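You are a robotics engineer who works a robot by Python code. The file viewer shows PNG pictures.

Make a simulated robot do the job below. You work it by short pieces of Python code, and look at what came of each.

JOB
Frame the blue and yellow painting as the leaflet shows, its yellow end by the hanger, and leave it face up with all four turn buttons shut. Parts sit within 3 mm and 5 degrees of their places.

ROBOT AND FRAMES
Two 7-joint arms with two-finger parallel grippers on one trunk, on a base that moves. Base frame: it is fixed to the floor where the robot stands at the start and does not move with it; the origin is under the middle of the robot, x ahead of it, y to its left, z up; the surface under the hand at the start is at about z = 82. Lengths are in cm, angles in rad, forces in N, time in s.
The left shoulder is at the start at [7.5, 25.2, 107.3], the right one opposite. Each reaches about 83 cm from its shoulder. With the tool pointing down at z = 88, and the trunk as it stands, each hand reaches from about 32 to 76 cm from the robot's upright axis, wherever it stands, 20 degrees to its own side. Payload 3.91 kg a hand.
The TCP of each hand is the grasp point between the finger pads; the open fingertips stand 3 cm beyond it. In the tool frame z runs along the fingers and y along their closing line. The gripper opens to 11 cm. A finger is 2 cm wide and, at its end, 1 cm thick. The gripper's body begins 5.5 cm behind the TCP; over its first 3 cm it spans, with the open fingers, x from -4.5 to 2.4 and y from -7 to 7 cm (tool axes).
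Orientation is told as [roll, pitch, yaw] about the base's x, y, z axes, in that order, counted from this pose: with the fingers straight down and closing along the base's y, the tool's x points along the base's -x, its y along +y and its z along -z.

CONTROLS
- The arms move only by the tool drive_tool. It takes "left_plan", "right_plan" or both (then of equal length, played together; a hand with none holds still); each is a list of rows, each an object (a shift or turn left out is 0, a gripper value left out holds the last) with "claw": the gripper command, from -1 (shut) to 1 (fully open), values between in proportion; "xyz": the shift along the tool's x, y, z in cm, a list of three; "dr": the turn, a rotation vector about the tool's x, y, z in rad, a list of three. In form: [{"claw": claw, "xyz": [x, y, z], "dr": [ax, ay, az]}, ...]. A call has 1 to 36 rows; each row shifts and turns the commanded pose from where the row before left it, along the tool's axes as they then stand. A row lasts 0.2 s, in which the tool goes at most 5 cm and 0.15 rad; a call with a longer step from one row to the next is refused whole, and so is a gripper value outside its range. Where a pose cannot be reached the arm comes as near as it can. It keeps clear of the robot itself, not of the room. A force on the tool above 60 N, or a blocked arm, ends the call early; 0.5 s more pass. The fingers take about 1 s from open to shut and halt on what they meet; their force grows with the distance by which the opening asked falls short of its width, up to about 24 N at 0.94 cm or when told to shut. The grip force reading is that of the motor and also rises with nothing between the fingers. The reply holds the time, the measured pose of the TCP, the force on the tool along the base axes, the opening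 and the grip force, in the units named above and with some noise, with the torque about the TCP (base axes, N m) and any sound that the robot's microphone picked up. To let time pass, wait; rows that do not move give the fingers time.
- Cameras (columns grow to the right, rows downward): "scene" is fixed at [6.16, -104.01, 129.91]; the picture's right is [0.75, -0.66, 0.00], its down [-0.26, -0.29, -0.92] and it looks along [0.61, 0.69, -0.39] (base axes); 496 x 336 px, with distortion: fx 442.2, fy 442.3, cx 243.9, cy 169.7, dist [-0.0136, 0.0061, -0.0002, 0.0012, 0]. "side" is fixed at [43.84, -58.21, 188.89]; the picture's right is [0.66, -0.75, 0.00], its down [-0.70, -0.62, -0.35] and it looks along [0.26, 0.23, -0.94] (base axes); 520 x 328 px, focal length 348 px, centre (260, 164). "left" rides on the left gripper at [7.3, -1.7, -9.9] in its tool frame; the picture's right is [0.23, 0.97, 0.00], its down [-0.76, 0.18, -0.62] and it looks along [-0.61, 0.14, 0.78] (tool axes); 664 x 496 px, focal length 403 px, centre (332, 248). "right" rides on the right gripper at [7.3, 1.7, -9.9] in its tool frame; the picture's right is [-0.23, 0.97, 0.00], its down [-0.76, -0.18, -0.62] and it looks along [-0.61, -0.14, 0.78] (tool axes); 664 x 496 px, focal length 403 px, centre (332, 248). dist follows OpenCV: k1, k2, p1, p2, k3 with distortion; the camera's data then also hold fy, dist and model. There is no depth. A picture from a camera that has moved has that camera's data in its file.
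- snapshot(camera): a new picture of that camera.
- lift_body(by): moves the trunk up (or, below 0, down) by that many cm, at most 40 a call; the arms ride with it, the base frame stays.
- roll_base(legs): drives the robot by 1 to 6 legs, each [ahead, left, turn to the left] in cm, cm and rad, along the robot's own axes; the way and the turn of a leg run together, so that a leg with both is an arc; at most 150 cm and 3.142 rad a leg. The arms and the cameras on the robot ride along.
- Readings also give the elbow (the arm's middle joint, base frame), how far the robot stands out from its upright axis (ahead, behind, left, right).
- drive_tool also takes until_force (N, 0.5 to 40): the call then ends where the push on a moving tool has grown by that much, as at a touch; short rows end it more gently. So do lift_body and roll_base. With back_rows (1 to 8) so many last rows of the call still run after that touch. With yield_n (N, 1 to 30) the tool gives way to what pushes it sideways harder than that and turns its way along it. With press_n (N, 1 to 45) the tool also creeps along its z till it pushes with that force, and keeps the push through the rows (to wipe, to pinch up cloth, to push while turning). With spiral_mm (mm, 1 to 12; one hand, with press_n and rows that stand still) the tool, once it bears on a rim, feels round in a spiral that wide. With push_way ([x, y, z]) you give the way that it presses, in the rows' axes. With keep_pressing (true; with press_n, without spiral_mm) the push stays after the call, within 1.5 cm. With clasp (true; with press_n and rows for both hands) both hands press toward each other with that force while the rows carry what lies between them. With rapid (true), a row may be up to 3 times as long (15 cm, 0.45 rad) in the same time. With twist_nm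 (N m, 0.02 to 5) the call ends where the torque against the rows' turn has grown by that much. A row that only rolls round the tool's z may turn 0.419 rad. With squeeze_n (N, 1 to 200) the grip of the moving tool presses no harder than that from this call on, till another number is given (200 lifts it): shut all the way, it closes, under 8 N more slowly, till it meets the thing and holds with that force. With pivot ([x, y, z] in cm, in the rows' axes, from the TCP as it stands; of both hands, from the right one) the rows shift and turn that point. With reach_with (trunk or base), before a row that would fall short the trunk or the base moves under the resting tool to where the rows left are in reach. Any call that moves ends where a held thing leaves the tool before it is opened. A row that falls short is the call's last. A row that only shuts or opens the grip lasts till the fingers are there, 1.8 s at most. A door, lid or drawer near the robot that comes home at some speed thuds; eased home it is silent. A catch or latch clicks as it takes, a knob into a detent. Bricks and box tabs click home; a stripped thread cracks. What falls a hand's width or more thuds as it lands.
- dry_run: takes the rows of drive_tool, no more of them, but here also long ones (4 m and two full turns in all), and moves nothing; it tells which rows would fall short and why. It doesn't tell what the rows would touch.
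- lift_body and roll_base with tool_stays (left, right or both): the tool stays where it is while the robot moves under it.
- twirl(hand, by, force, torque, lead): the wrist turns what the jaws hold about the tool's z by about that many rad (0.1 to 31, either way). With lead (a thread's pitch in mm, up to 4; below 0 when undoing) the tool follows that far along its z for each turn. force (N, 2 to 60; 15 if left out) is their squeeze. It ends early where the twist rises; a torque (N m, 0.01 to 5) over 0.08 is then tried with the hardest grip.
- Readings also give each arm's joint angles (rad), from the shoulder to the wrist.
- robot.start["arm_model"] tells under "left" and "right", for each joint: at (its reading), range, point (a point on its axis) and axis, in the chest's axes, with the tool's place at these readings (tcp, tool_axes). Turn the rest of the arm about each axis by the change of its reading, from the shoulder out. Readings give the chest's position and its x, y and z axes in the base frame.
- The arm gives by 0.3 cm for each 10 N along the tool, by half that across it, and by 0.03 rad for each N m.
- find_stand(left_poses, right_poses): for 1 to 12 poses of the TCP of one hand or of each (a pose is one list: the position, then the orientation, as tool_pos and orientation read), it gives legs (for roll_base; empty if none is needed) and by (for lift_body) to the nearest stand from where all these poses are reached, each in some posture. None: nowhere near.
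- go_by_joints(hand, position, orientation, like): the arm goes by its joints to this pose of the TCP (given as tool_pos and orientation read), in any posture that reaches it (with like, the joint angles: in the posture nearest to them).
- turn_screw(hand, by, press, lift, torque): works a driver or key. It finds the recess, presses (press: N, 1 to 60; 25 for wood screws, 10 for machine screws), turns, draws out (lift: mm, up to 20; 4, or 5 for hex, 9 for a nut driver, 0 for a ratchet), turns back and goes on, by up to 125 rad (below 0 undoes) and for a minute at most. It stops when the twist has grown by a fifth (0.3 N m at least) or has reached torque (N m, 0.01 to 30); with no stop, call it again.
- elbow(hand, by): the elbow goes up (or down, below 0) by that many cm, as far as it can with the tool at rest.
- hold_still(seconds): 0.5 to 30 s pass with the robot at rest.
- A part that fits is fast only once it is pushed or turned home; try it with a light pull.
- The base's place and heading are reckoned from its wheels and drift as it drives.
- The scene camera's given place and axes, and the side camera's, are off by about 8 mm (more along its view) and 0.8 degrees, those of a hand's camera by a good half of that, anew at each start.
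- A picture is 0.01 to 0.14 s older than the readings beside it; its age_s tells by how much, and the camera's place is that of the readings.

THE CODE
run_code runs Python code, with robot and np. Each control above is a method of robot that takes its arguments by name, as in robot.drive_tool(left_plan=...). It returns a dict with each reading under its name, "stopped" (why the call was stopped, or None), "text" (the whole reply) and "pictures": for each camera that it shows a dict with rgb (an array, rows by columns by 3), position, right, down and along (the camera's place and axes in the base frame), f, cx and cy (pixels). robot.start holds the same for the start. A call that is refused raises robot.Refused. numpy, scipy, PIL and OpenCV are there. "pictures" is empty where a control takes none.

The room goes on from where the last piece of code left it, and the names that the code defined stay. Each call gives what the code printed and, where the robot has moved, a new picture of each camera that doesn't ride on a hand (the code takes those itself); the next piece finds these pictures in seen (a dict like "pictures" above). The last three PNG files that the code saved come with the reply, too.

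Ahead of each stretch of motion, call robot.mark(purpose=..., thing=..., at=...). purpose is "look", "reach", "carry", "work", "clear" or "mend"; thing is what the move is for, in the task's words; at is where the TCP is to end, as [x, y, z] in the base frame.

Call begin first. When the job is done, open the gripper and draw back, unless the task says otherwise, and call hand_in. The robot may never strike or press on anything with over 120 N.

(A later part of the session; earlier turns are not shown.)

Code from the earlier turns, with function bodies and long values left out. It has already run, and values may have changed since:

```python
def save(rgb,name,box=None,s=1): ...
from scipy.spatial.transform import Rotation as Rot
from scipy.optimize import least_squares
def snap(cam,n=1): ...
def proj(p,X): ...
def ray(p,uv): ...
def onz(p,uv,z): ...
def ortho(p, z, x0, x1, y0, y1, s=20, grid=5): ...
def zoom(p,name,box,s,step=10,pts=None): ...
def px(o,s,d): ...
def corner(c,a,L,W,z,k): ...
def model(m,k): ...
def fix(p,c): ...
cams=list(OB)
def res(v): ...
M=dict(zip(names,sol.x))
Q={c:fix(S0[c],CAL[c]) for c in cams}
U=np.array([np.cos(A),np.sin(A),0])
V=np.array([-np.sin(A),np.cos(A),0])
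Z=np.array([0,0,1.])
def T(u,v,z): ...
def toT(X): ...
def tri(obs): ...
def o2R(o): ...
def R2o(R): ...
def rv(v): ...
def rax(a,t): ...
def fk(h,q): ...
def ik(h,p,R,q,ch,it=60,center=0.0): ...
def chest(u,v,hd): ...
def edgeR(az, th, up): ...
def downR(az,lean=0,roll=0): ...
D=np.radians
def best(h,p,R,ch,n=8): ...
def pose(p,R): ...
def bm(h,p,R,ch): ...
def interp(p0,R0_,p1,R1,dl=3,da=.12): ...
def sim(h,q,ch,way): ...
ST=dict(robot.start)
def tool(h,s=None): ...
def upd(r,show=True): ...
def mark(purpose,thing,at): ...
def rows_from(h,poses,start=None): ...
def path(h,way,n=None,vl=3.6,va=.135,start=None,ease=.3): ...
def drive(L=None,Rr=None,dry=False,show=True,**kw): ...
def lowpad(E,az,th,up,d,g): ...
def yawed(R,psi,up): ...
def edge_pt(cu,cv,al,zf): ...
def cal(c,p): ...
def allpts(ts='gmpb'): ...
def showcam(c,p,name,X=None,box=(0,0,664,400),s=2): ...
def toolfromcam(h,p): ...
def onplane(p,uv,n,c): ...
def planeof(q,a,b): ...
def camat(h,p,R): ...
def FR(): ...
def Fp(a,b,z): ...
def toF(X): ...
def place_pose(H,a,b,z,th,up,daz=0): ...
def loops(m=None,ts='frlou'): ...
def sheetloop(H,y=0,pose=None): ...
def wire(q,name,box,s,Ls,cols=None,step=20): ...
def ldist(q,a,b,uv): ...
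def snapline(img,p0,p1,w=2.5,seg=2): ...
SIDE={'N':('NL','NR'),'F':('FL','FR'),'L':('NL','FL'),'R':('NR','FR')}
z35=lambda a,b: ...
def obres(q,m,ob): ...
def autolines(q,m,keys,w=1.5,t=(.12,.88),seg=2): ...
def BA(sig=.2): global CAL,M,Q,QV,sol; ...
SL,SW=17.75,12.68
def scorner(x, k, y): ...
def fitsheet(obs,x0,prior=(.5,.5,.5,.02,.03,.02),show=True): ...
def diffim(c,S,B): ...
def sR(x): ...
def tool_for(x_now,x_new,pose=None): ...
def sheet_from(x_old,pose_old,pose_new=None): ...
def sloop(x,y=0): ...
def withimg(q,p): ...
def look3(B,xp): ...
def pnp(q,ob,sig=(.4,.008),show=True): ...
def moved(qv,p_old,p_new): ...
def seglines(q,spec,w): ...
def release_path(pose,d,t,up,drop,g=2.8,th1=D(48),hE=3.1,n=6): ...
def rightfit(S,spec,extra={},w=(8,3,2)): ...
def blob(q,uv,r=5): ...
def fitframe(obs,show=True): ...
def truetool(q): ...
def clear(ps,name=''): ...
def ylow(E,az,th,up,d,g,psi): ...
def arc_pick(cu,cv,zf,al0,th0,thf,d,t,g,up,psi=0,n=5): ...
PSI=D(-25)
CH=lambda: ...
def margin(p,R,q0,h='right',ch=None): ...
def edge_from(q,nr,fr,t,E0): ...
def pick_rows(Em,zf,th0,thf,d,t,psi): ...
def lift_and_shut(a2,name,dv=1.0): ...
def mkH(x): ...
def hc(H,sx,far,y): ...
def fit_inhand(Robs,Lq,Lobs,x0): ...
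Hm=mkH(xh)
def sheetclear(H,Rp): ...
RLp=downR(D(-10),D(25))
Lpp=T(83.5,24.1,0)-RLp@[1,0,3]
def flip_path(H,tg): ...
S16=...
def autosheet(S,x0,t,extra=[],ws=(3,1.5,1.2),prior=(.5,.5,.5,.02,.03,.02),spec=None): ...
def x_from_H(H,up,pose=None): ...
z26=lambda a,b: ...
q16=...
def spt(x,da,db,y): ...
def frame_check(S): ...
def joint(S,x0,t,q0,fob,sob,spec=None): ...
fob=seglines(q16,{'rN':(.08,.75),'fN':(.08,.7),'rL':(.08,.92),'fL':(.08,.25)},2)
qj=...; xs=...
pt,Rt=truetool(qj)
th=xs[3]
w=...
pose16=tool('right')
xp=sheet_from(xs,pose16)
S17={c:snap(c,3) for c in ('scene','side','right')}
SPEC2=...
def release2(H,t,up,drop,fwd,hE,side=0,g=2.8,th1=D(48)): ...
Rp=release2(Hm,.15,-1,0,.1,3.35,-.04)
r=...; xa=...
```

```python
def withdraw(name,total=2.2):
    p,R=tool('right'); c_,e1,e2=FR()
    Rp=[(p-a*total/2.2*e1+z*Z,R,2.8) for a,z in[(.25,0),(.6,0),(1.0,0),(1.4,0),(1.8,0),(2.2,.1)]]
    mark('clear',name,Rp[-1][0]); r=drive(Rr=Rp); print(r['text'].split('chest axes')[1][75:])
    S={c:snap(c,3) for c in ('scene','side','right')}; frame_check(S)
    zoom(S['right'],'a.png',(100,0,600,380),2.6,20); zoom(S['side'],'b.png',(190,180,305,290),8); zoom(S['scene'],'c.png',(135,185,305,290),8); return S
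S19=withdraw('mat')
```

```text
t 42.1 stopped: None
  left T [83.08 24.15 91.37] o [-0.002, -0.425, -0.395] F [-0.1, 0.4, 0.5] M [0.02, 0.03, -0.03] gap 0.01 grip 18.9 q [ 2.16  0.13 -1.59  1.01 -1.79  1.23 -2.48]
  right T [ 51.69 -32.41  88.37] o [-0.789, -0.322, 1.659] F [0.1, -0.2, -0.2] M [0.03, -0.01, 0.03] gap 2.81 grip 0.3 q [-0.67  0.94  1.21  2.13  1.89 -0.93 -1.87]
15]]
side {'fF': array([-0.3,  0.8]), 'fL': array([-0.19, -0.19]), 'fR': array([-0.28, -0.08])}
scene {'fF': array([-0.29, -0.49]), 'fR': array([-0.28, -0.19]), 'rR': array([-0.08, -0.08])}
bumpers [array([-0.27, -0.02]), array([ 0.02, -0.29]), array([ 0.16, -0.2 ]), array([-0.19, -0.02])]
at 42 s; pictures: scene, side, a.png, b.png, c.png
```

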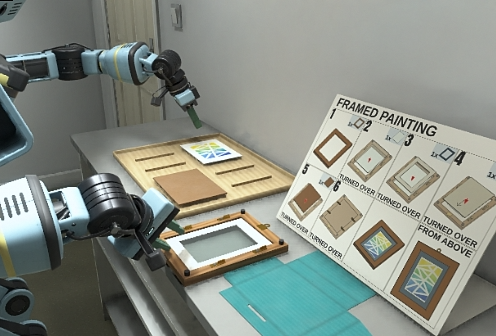

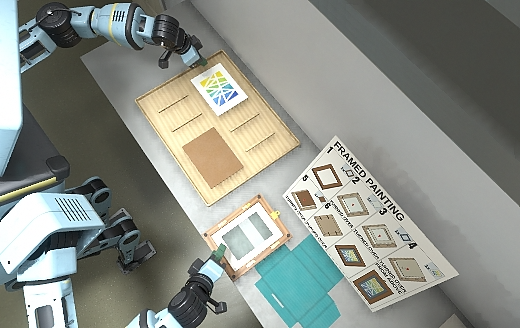

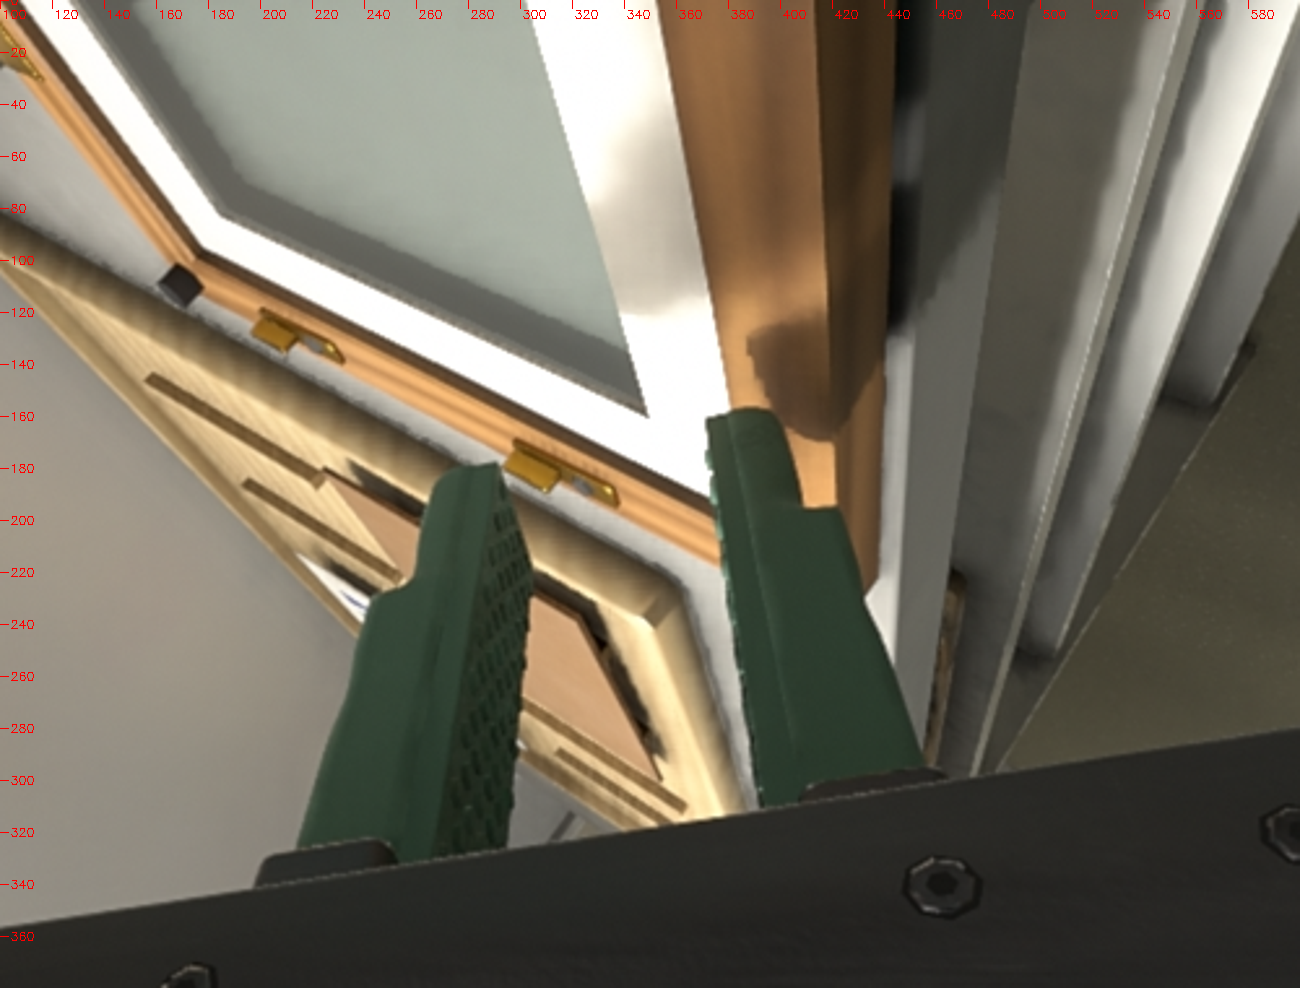

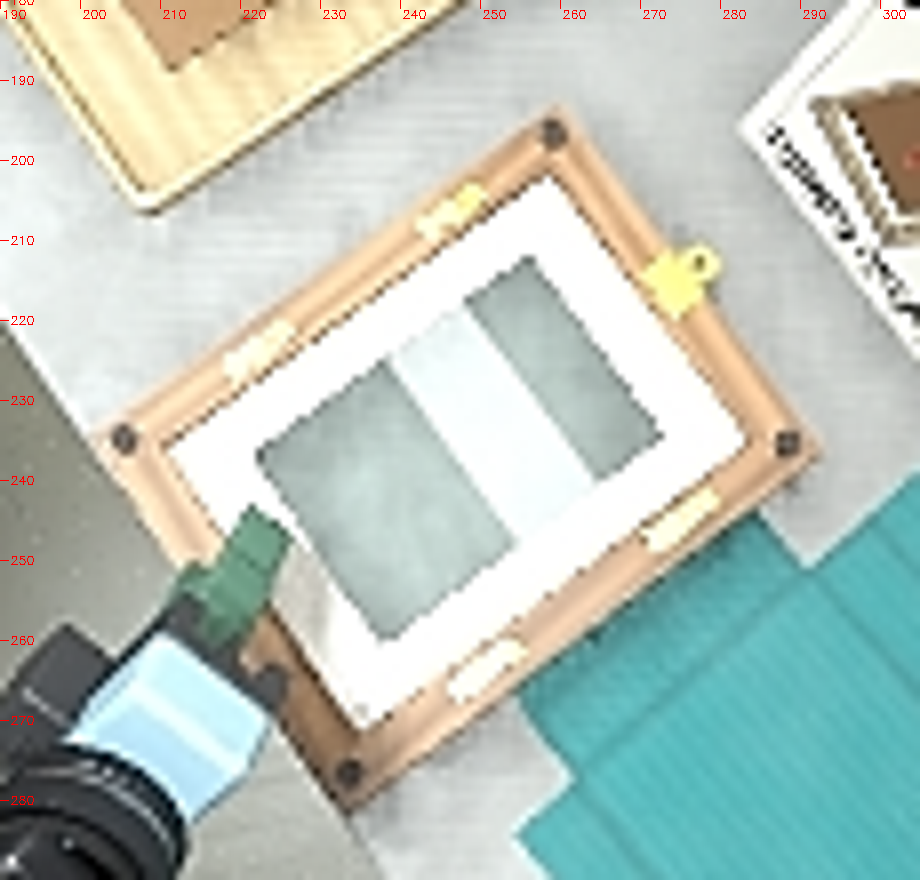

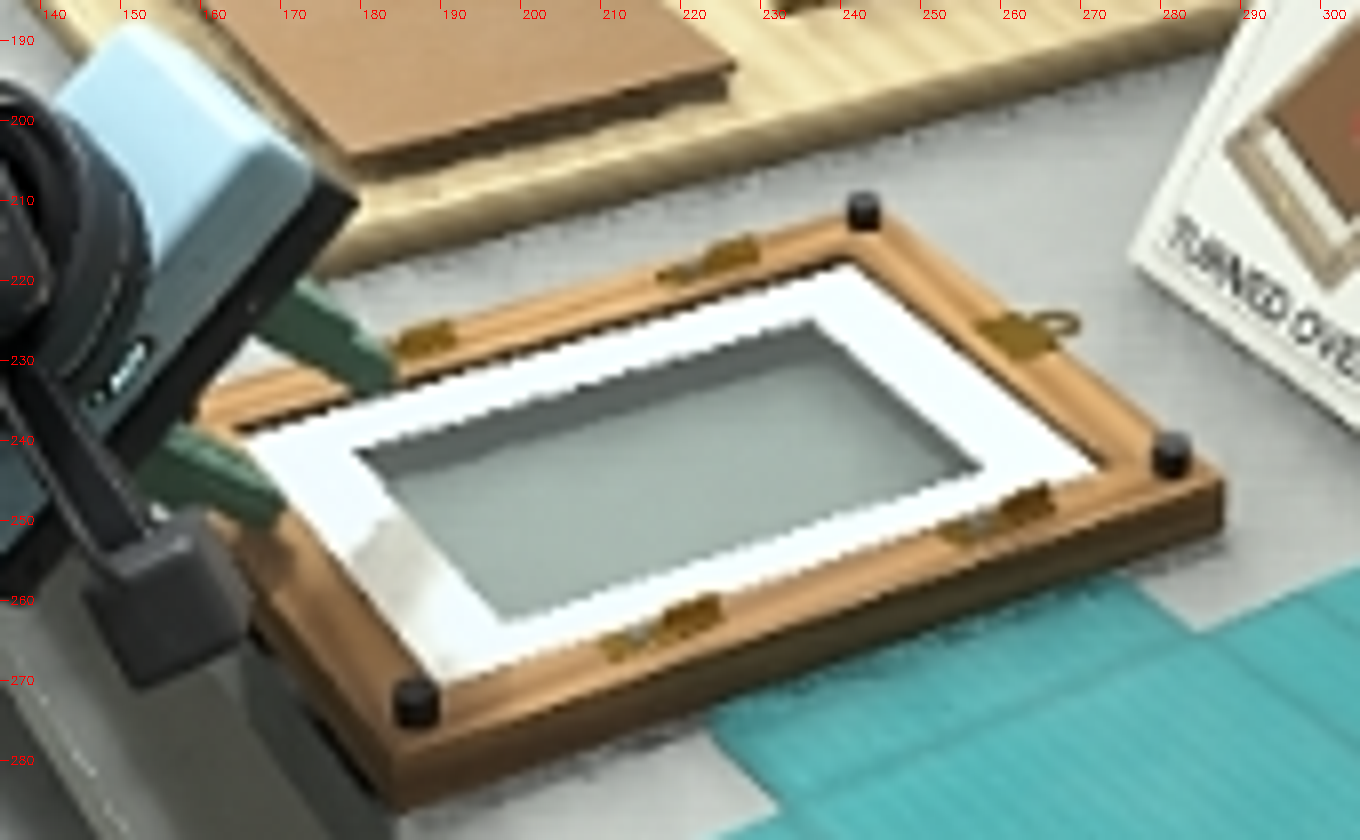

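```python
pu,pv=83.99,15.54
E=edge_pt(pu,pv,D(11.2),82.35)
pre=ylow(E-1.0*Z,D(90),D(40),1,-1.8,3.0,PSI); ins=ylow(E-.4*Z,D(90),D(40),1,2.0,3.0,PSI); arc=arc_pick(pu,pv,82.35,D(11.2),D(40),D(28),1.9,.15,3,1,PSI)
def unflip_path(pre,zs=(92,96,98,95.5)):
    p,R=tool('right'); w=Rot.from_matrix(pre[1]@rv([0,0,np.pi])@R.T).as_rotvec(); a=toT(p); b=toT(pre[0]); way=[]
    for (f,fr),z in zip([(.02,.0),(.2,.2),(.5,.52),(.8,.86)],zs):
        x=a+(b-a)*f; way.append((T(x[0],x[1],z),rv(w*f)@R@rv([0,0,np.pi*fr]),3.0))
    return path('right',way+[pre],vl=3.8)
Rp=unflip_path(pre); clear(Rp[2:]); print(len(Rp))
Lp=[tool('left')+(0,)]*(len(Rp)-5)+path('left',[(Lpp+84.5*Z,RLp,0)],n=5)
r=drive(Lp,Rp+[ins]+arc,dry=True)
if 'every row' in r['text']:
    mark('reach','blue and yellow painting',pre[0]); r=drive(Lp,Rp); print(toT(pre[0]))
    S20={c:snap(c,2) for c in cams}
    showcam('left',S20['left'],'a.png',allpts('p')); showcam('right',S20['right'],'b.png',allpts('p')); frame_check(S20)
```

```text
lowest body z over table 85.9, leaflet gap 16.6
19
every row is in reach
t 46.5 stopped: None
  left T [82.96 24.15 87.54] o [-0.002, -0.441, -0.395] F [-0.4, 0.4, 0.0] M [0.03, 0.01, 0.0] gap 0.01 grip 19.4 q [ 2.1   0.14 -1.62  1.03 -1.84  1.16 -2.45]
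  right T [82.    4.53 88.73] o [0.918, -0.272, -0.562] F [-0.2, -0.4, -0.2] M [-0.03, 0.04, 0.01] gap 2.81 grip 0.1 q [-1.01  2.38  1.33  1.46  2.07 -0.45  0.66]
[81.961  4.635 88.743]
side {'fF': array([-0.3,  0.9]), 'fL': array([-0.19, -0.29]), 'fR': array([-0.28, -0.08])}
scene {'fF': array([-0.39, -0.49]), 'fR': array([-0.28, -0.19]), 'rR': array([-0.08, -0.08])}
bumpers [array([0.79, 0.57]), array([-0.24, -0.26]), array([ 0.16, -0.2 ]), array([-0.09, -0.07])]
at 46 s; pictures: scene, side, a.png, b.png
```

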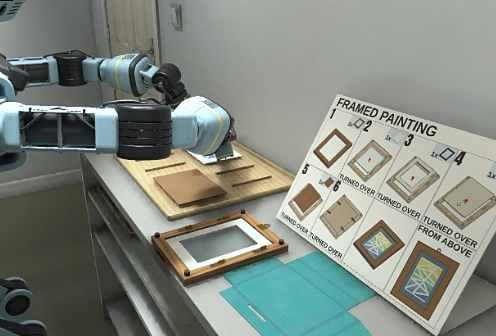

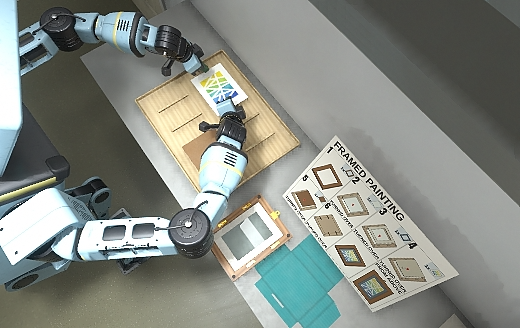

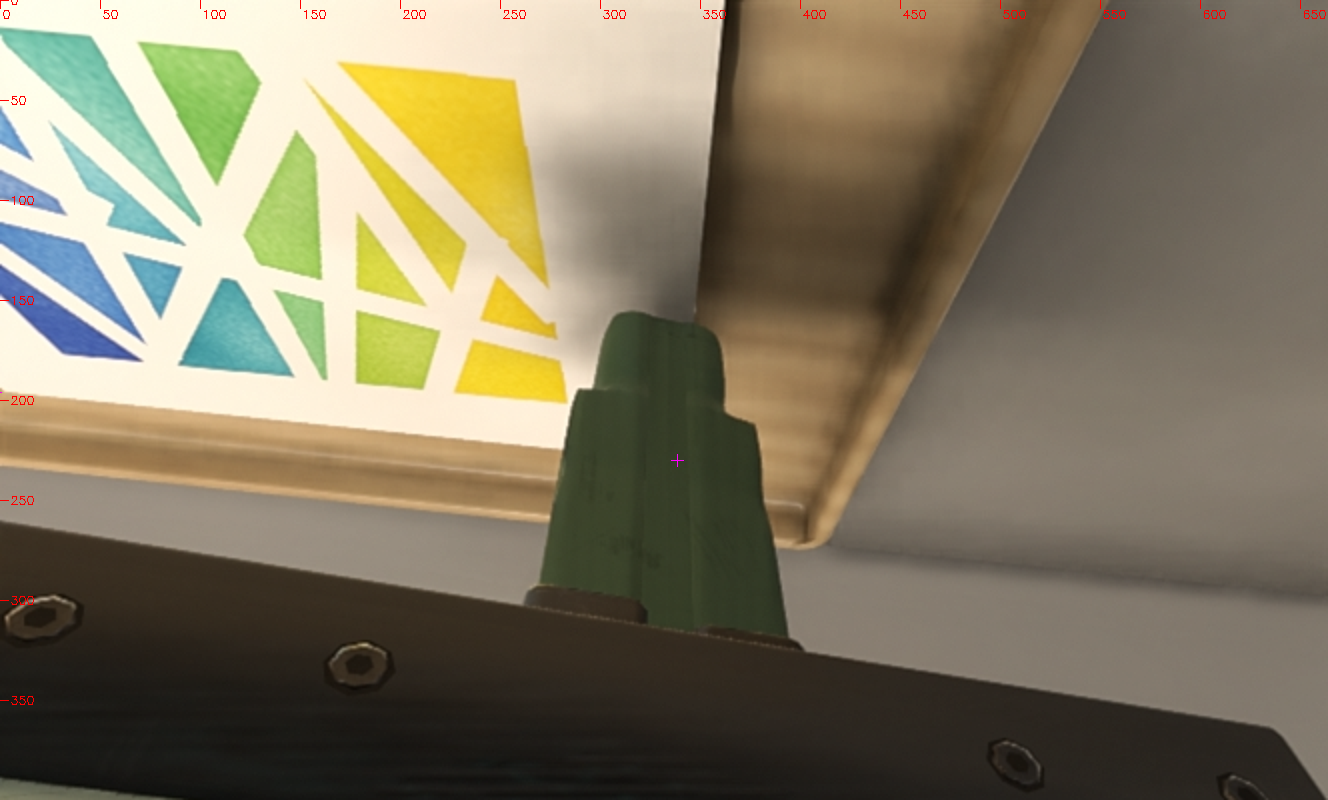

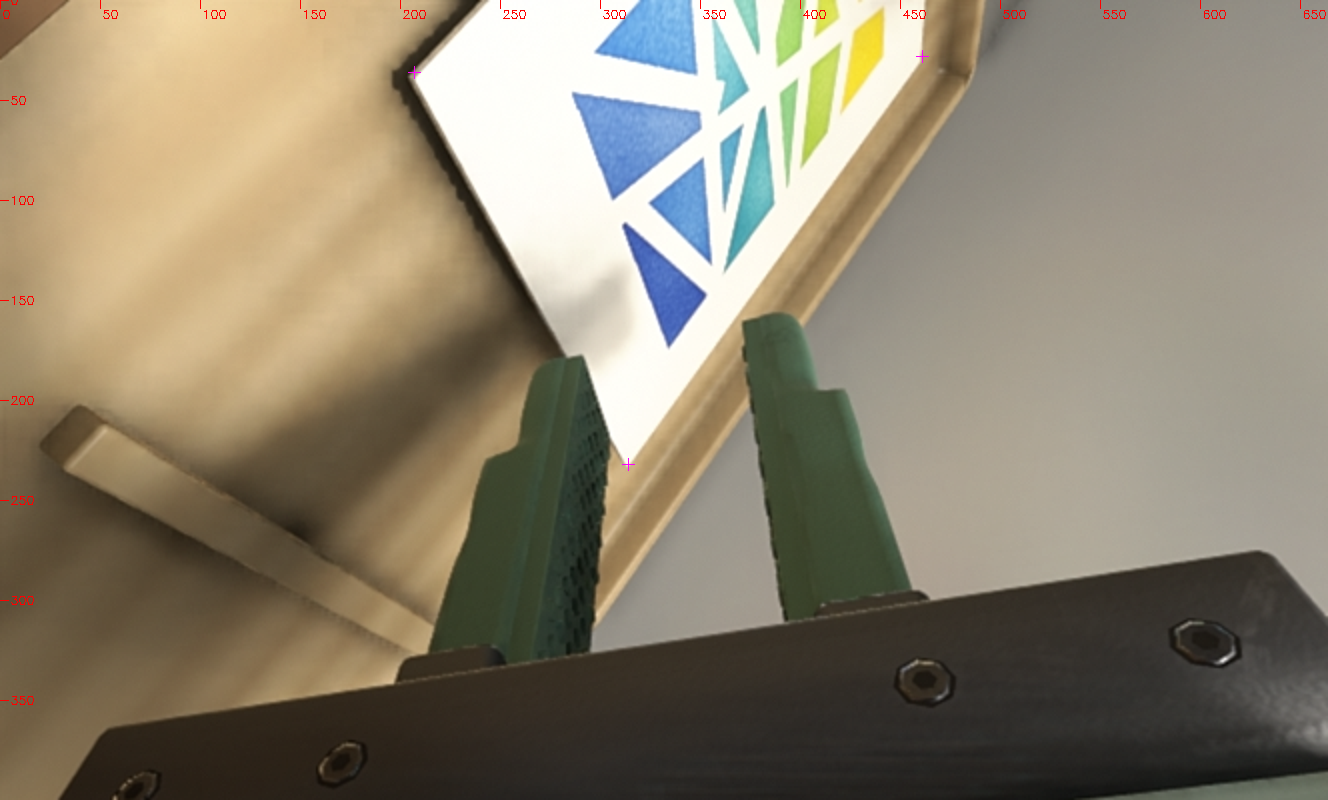

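```python
Lp=[(Lpp+z*Z-.1*V,RLp,0) for z in [84.1,83.65,83.35]+list(np.arange(83.2,82.2,-.11))]
mark('work','blue and yellow painting',Lpp+82.8*Z)
r=drive(Lp,until_force=4); pl,Rl=tool('left'); print(toT(pl+Rl@[1,0,3]))
S21={c:snap(c,2) for c in ('right',)}
EP=np.array([E+U*k for k in(-6.34,-3,0,6.34)])
showcam('right',S21['right'],'b.png',EP)
```

```text
t 49.1 stopped: stopped in row 11 (left hand): the force on the tool changed by as much as was asked; the commanded pose now lies on the row's line, as far along as the tool got
  left T [83.37 23.94 86.02] o [0.001, -0.436, -0.389] F [0.2, 0.4, 1.2] M [-0.02, -0.01, 0.0] gap 0.01 grip 18.7 q [ 2.08  0.12 -1.63  1.   -1.85  1.15 -2.45]
  right T [82.    4.52 88.75] o [0.918, -0.274, -0.562] F [0.2, 0.0, -1.0] M [0.01, 0.01, 0.01] gap 2.81 grip 0.0 q [-1.01  2.38  1.33  1.46  2.07 -0.45  0.66]
[83.722 23.878 82.878]
at 49 s; pictures: scene, side, b.png
```

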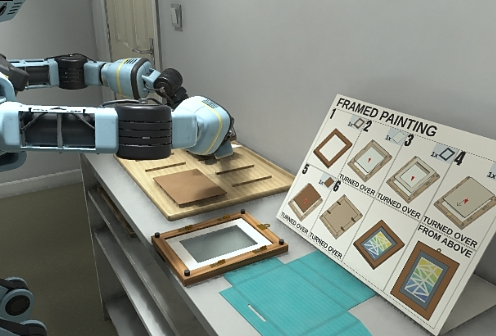

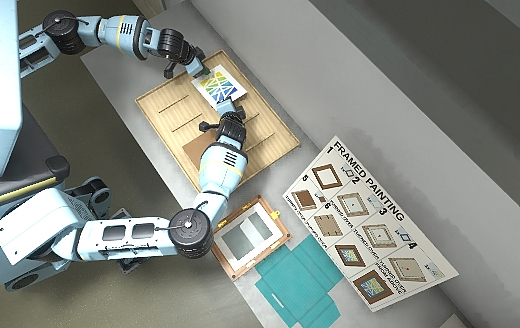

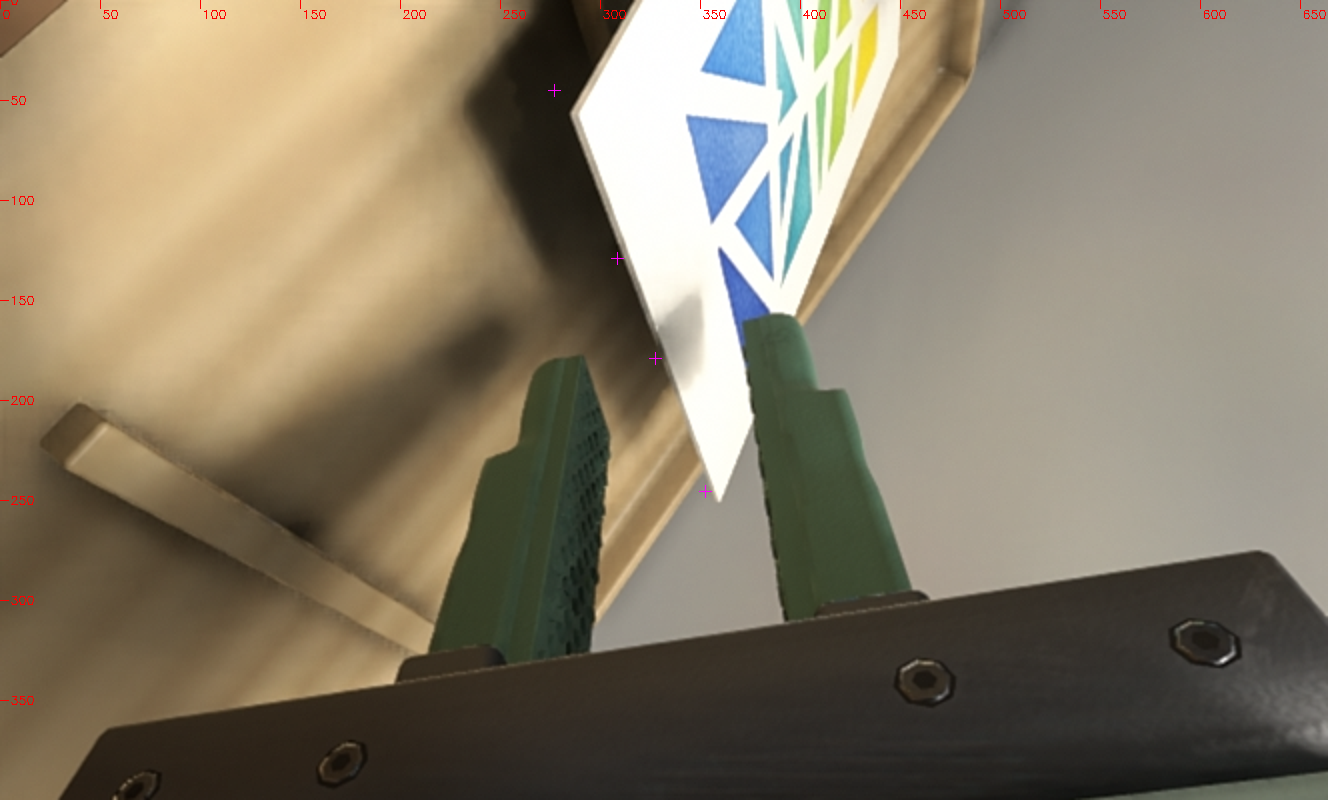

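```python
Em=edge_from(cal('right',S21['right']),(285,57.5),(360,251.5),.14,E); print(toT(E))
a1,a2=pick_rows(Em-.08*Z,82.4,D(40),D(28),1.85,.14,PSI)
mark('reach','blue and yellow painting',a1[-1][0])
r=drive(Rr=a1); print(toT(a1[-1][0]))
S22={c:snap(c,2) for c in ('right',)}
q=cal('right',S22['right']); showcam('right',S22['right'],'b.png',np.array([Em+U*k for k in(-6.34,-3,0,6.34)]))
```

```text
edge [84.229  6.908 86.084] [ 0.4 -0.2 -1.   0.2  1.  -0.4  1.1]
[83.99   7.003 85.798]
t 50.0 stopped: None
  left T [83.36 23.92 86.03] o [0.001, -0.436, -0.389] F [-0.3, 1.2, 1.1] M [-0.01, -0.01, -0.02] gap 0.01 grip 18.4 q [ 2.08  0.12 -1.63  1.   -1.85  1.15 -2.45]
  right T [83.78  7.07 87.18] o [0.916, -0.272, -0.561] F [-0.6, -0.3, 0.6] M [0.04, 0.02, 0.0] gap 2.81 grip 0.0 q [-1.06  2.48  1.35  1.35  2.09 -0.44  0.63]
[83.806  7.178 87.386]
at 50 s; pictures: scene, side, b.png
```

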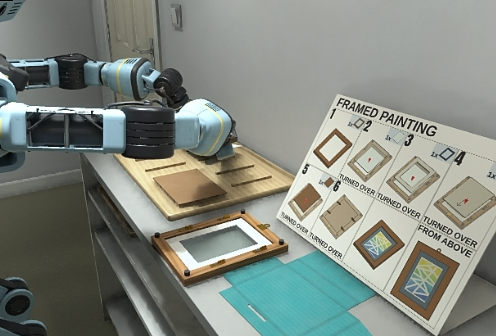

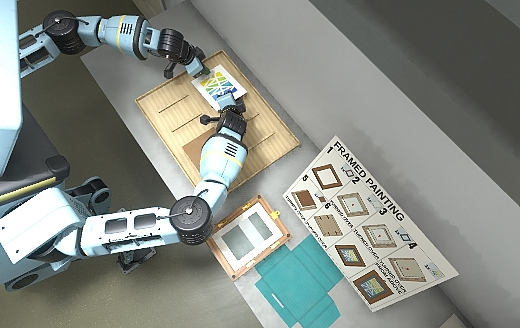

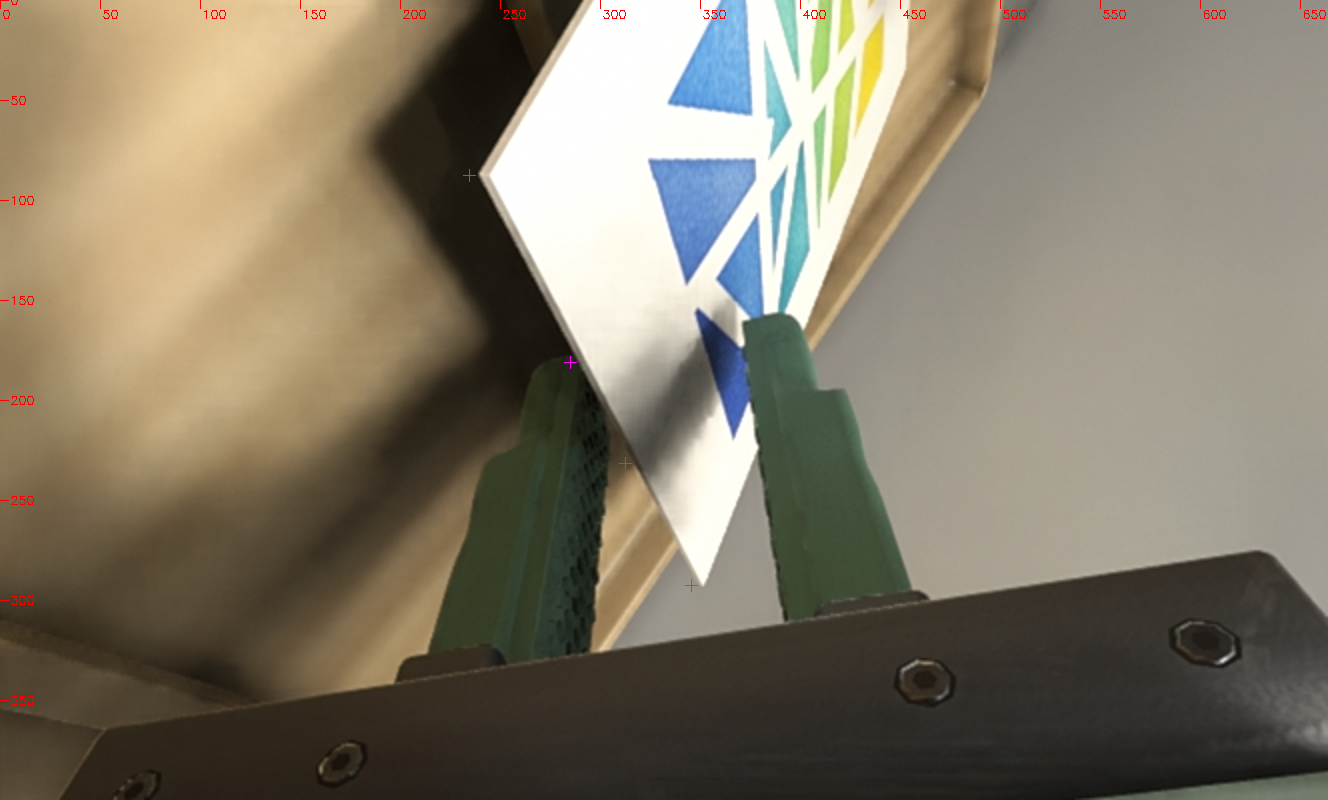

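```python
Em=edge_from(q,(239.5,87),(351.7,294),.14,Em)
_,a2=pick_rows(Em,82.55,D(40),D(28),1.9,.14,PSI)
def lift_and_shut(first,a2,name,dv=0.0):
    Rp=[first]+a2+[(a2[-1][0],a2[-1][1],0)]
    pl,Rl=tool('left'); Lp=[(pl+Z*z+V*v*dv,Rl,0) for z,v in[(.4,0),(1.6,0),(3.4,.5),(5.2,1.6),(6.6,3.2),(7.4,4.8),(7.8,5.8),(8,6)]]
    mark('work',name,Rp[-1][0]); r=drive(Lp,Rp); print(toT(Rp[-1][0])); return r
lift_and_shut(ylow(Em-.1*Z,D(90),D(40),1,1.9,3.0,PSI),a2,'blue and yellow painting')
S23={c:snap(c,2) for c in ('left','right')}
showcam('left',S23['left'],'a.png',sheetloop(Hm)); showcam('right',S23['right'],'b.png',sheetloop(Hm))
```

```text
edge [84.189  6.935 86.237] [ 0.3 -0.1 -0.7  0.2 -0.2  0.1  0.6]
t 52.2 stopped: None
  left T [83.46 24.07 93.99] o [0.001, -0.436, -0.389] F [-0.4, -0.2, -0.5] M [-0.01, -0.04, 0.0] gap 0.01 grip 18.2 q [ 2.19  0.12 -1.57  0.99 -1.78  1.26 -2.49]
  right T [83.71  7.93 91.53] o [1.123, -0.206, -0.61] F [0.5, 0.0, -0.3] M [-0.01, -0.02, 0.0] gap 0.04 grip 22.9 q [-1.12  2.44  1.5   1.38  2.3  -0.42  0.47]
[83.724  7.886 91.516]
at 52 s; pictures: scene, side, a.png, b.png
```

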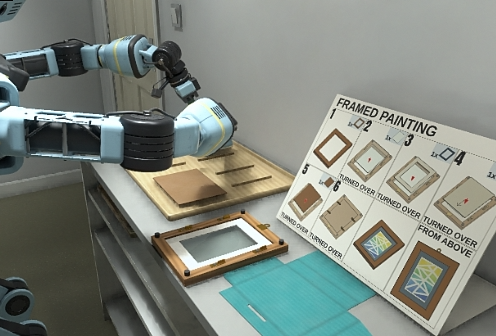

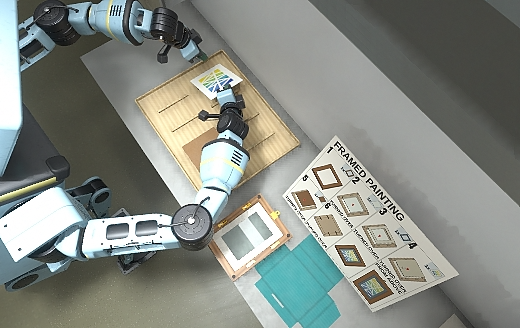

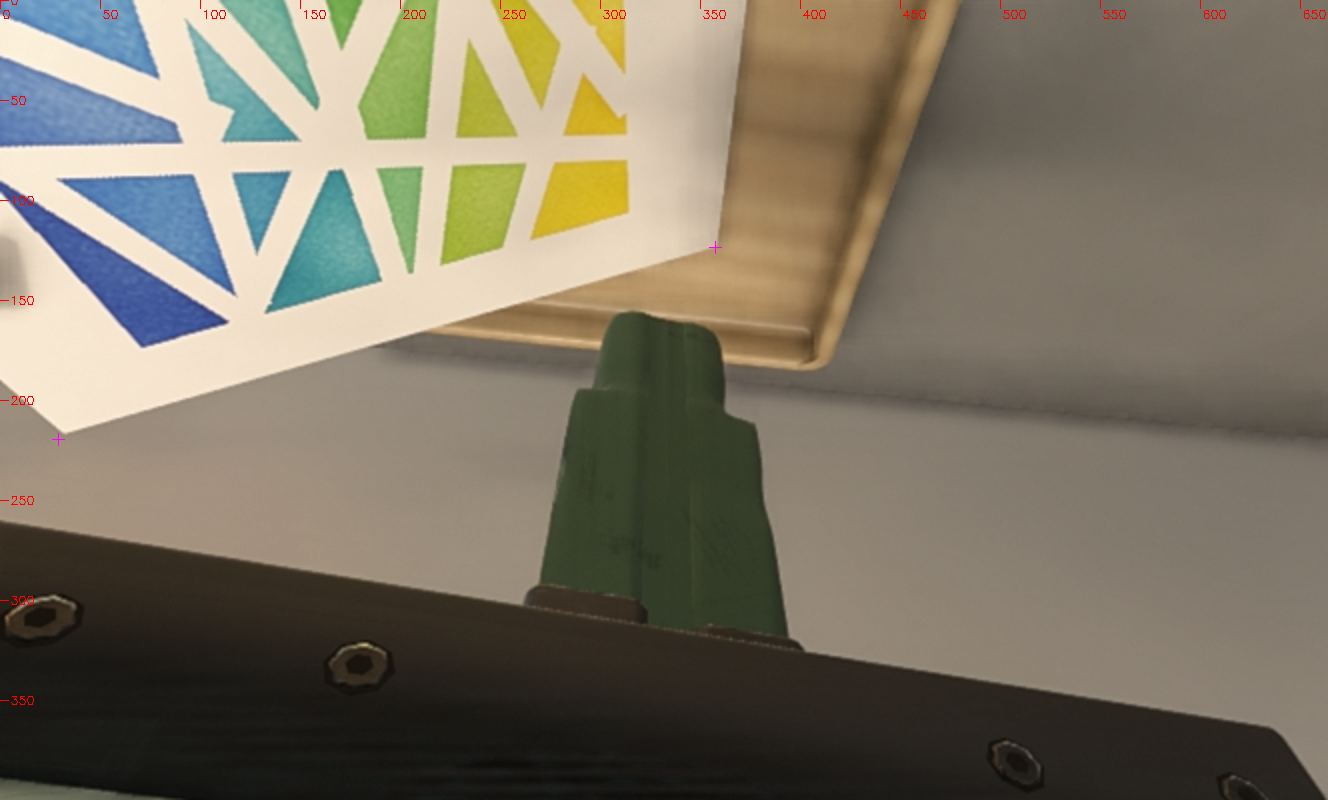

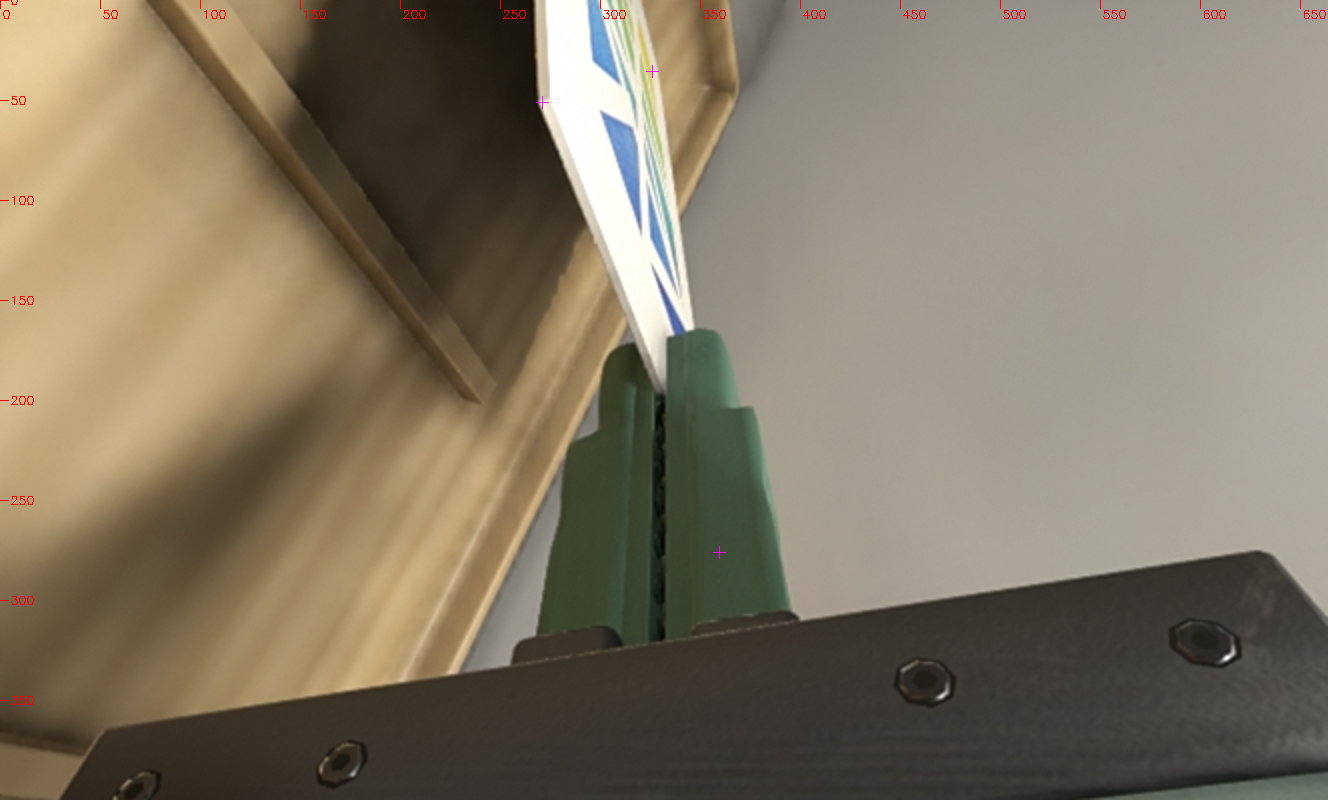

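```python
Hp=mkH([.33,1.25,.442])
tg=place_pose(Hp,8.3,0.05,84.05,D(20),-1)
Rp=flip_path(Hp,tg); clear(Rp); sheetclear(Hp,Rp)
RLb=downR(D(-30),D(20)); Lb=T(67.8,3.7,0)-RLb@[1,0,3]
k=9; Lp=[tool('left')+(0,)]*k+path('left',[(Lb+90*Z,RLb,0)],n=len(Rp)-k)
gapmin=min(min(np.linalg.norm(l[0]+l[1]@c-X) for X in sheetloop(Hp,0,x[:2]) for c in([0,0,3],[0,-7,-6],[8,-2,-10])) for l,x in zip(Lp,Rp)); print('gap to left hand',gapmin)
low=min(toT(sheetloop(Hp,0,x[:2]))[:,2].min() for x in Rp[2:-3])
r=drive(Lp,Rp,dry=True); drive([(Lb+82.5*Z,RLb,0)],dry=True)
if 'every row' in r['text'] and low>85.5 and gapmin>4:
    mark('carry','blue and yellow painting',tg[0]); r=drive(Lp,Rp); print(toT(tg[0]),R2o(tg[1]))
    S24={c:snap(c,3) for c in ('scene','side','right')}
    frame_check(S24)
    x0=x_from_H(Hp,-1); print(x0); xa=autosheet(S24,x0-[0,0,.4,0,0,0],.13); print(toF(sloop(xa)))
    zoom(S24['right'],'a.png',(255,0,560,290),4)
    wire(cal('side',S24['side']),'b.png',(190,180,305,290),8,loops(ts='fr')+[sloop(xa)])
    wire(cal('scene',S24['scene']),'c.png',(135,185,305,290),8,loops(ts='fr')+[sloop(xa)])
```

```text
lowest body z over table 88.4, leaflet gap 17.1
sheet lowest [83.9 86.  86.8 87.3 87.6 87.3 87.1 87.1 87.2 87.4 87.7 87.7 87.5 87.4 87.3 87.4 87.6 87.6 87.1 86.5 85.  84. ]
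leaflet 6.4 max u 90.1 max v [ 24.  24.  21.  19.  16.  14.  11.   8.   6.   3.   1.  -2.  -5.  -7. -10. -12. -15. -18. -21. -24. -25. -26.]
gap to left hand 5.684725401775468
every row is in reach
every row is in reach
t 57.1 stopped: None
  left T [67.61  3.66 93.21] o [0.003, -0.35, -0.741] F [-1.2, 0.8, 0.6] M [0.05, 0.0, 0.02] gap 0.01 grip 19.0 q [ 2.21 -0.15 -1.56  1.25 -1.74  1.35 -2.32]
  right T [ 53.09 -32.57  90.51] o [-1.252, -0.153, 1.782] F [0.6, 0.8, -0.6] M [0.01, 0.04, 0.04] gap 0.04 grip 22.3 q [-0.43  0.75  1.04  2.12  2.06 -0.73 -2.37]
[ 52.913 -32.426  90.556] [-1.253 -0.147  1.776]
side {'fF': array([-0.3,  0.8]), 'fL': array([-0.19, -0.19]), 'fR': array([-0.38, -0.08])}
scene {'fF': array([-0.29, -0.49]), 'fR': array([-0.28, -0.19]), 'rR': array([ 0.52, -0.98])}
bumpers [array([-0.28, -0.03]), array([ 0.02, -0.29]), array([ 0.16, -0.2 ]), array([-0.21, -0.01])]
[ 8.452  0.049 83.945  0.352  0.008  0.006]
sheet [ 8.729  0.056 83.491  0.352  0.011  0.008  0.275  0.051] sd [0.037 0.071 0.058 0.005 0.007 0.008] 
 res [ 0.5  0.   0.  -0.3  0.1 -0.5  0.2  0.4 -0.2  0.2 -0.2  0.2 -0.2  0.5 -0.3]
[[-7.983  6.214 89.66 ]
 [ 8.677  6.396 83.537]
 [ 8.782 -6.284 83.445]
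 [-7.878 -6.465 89.568]]
at 57 s; pictures: scene, side, a.png, b.png, c.png
```

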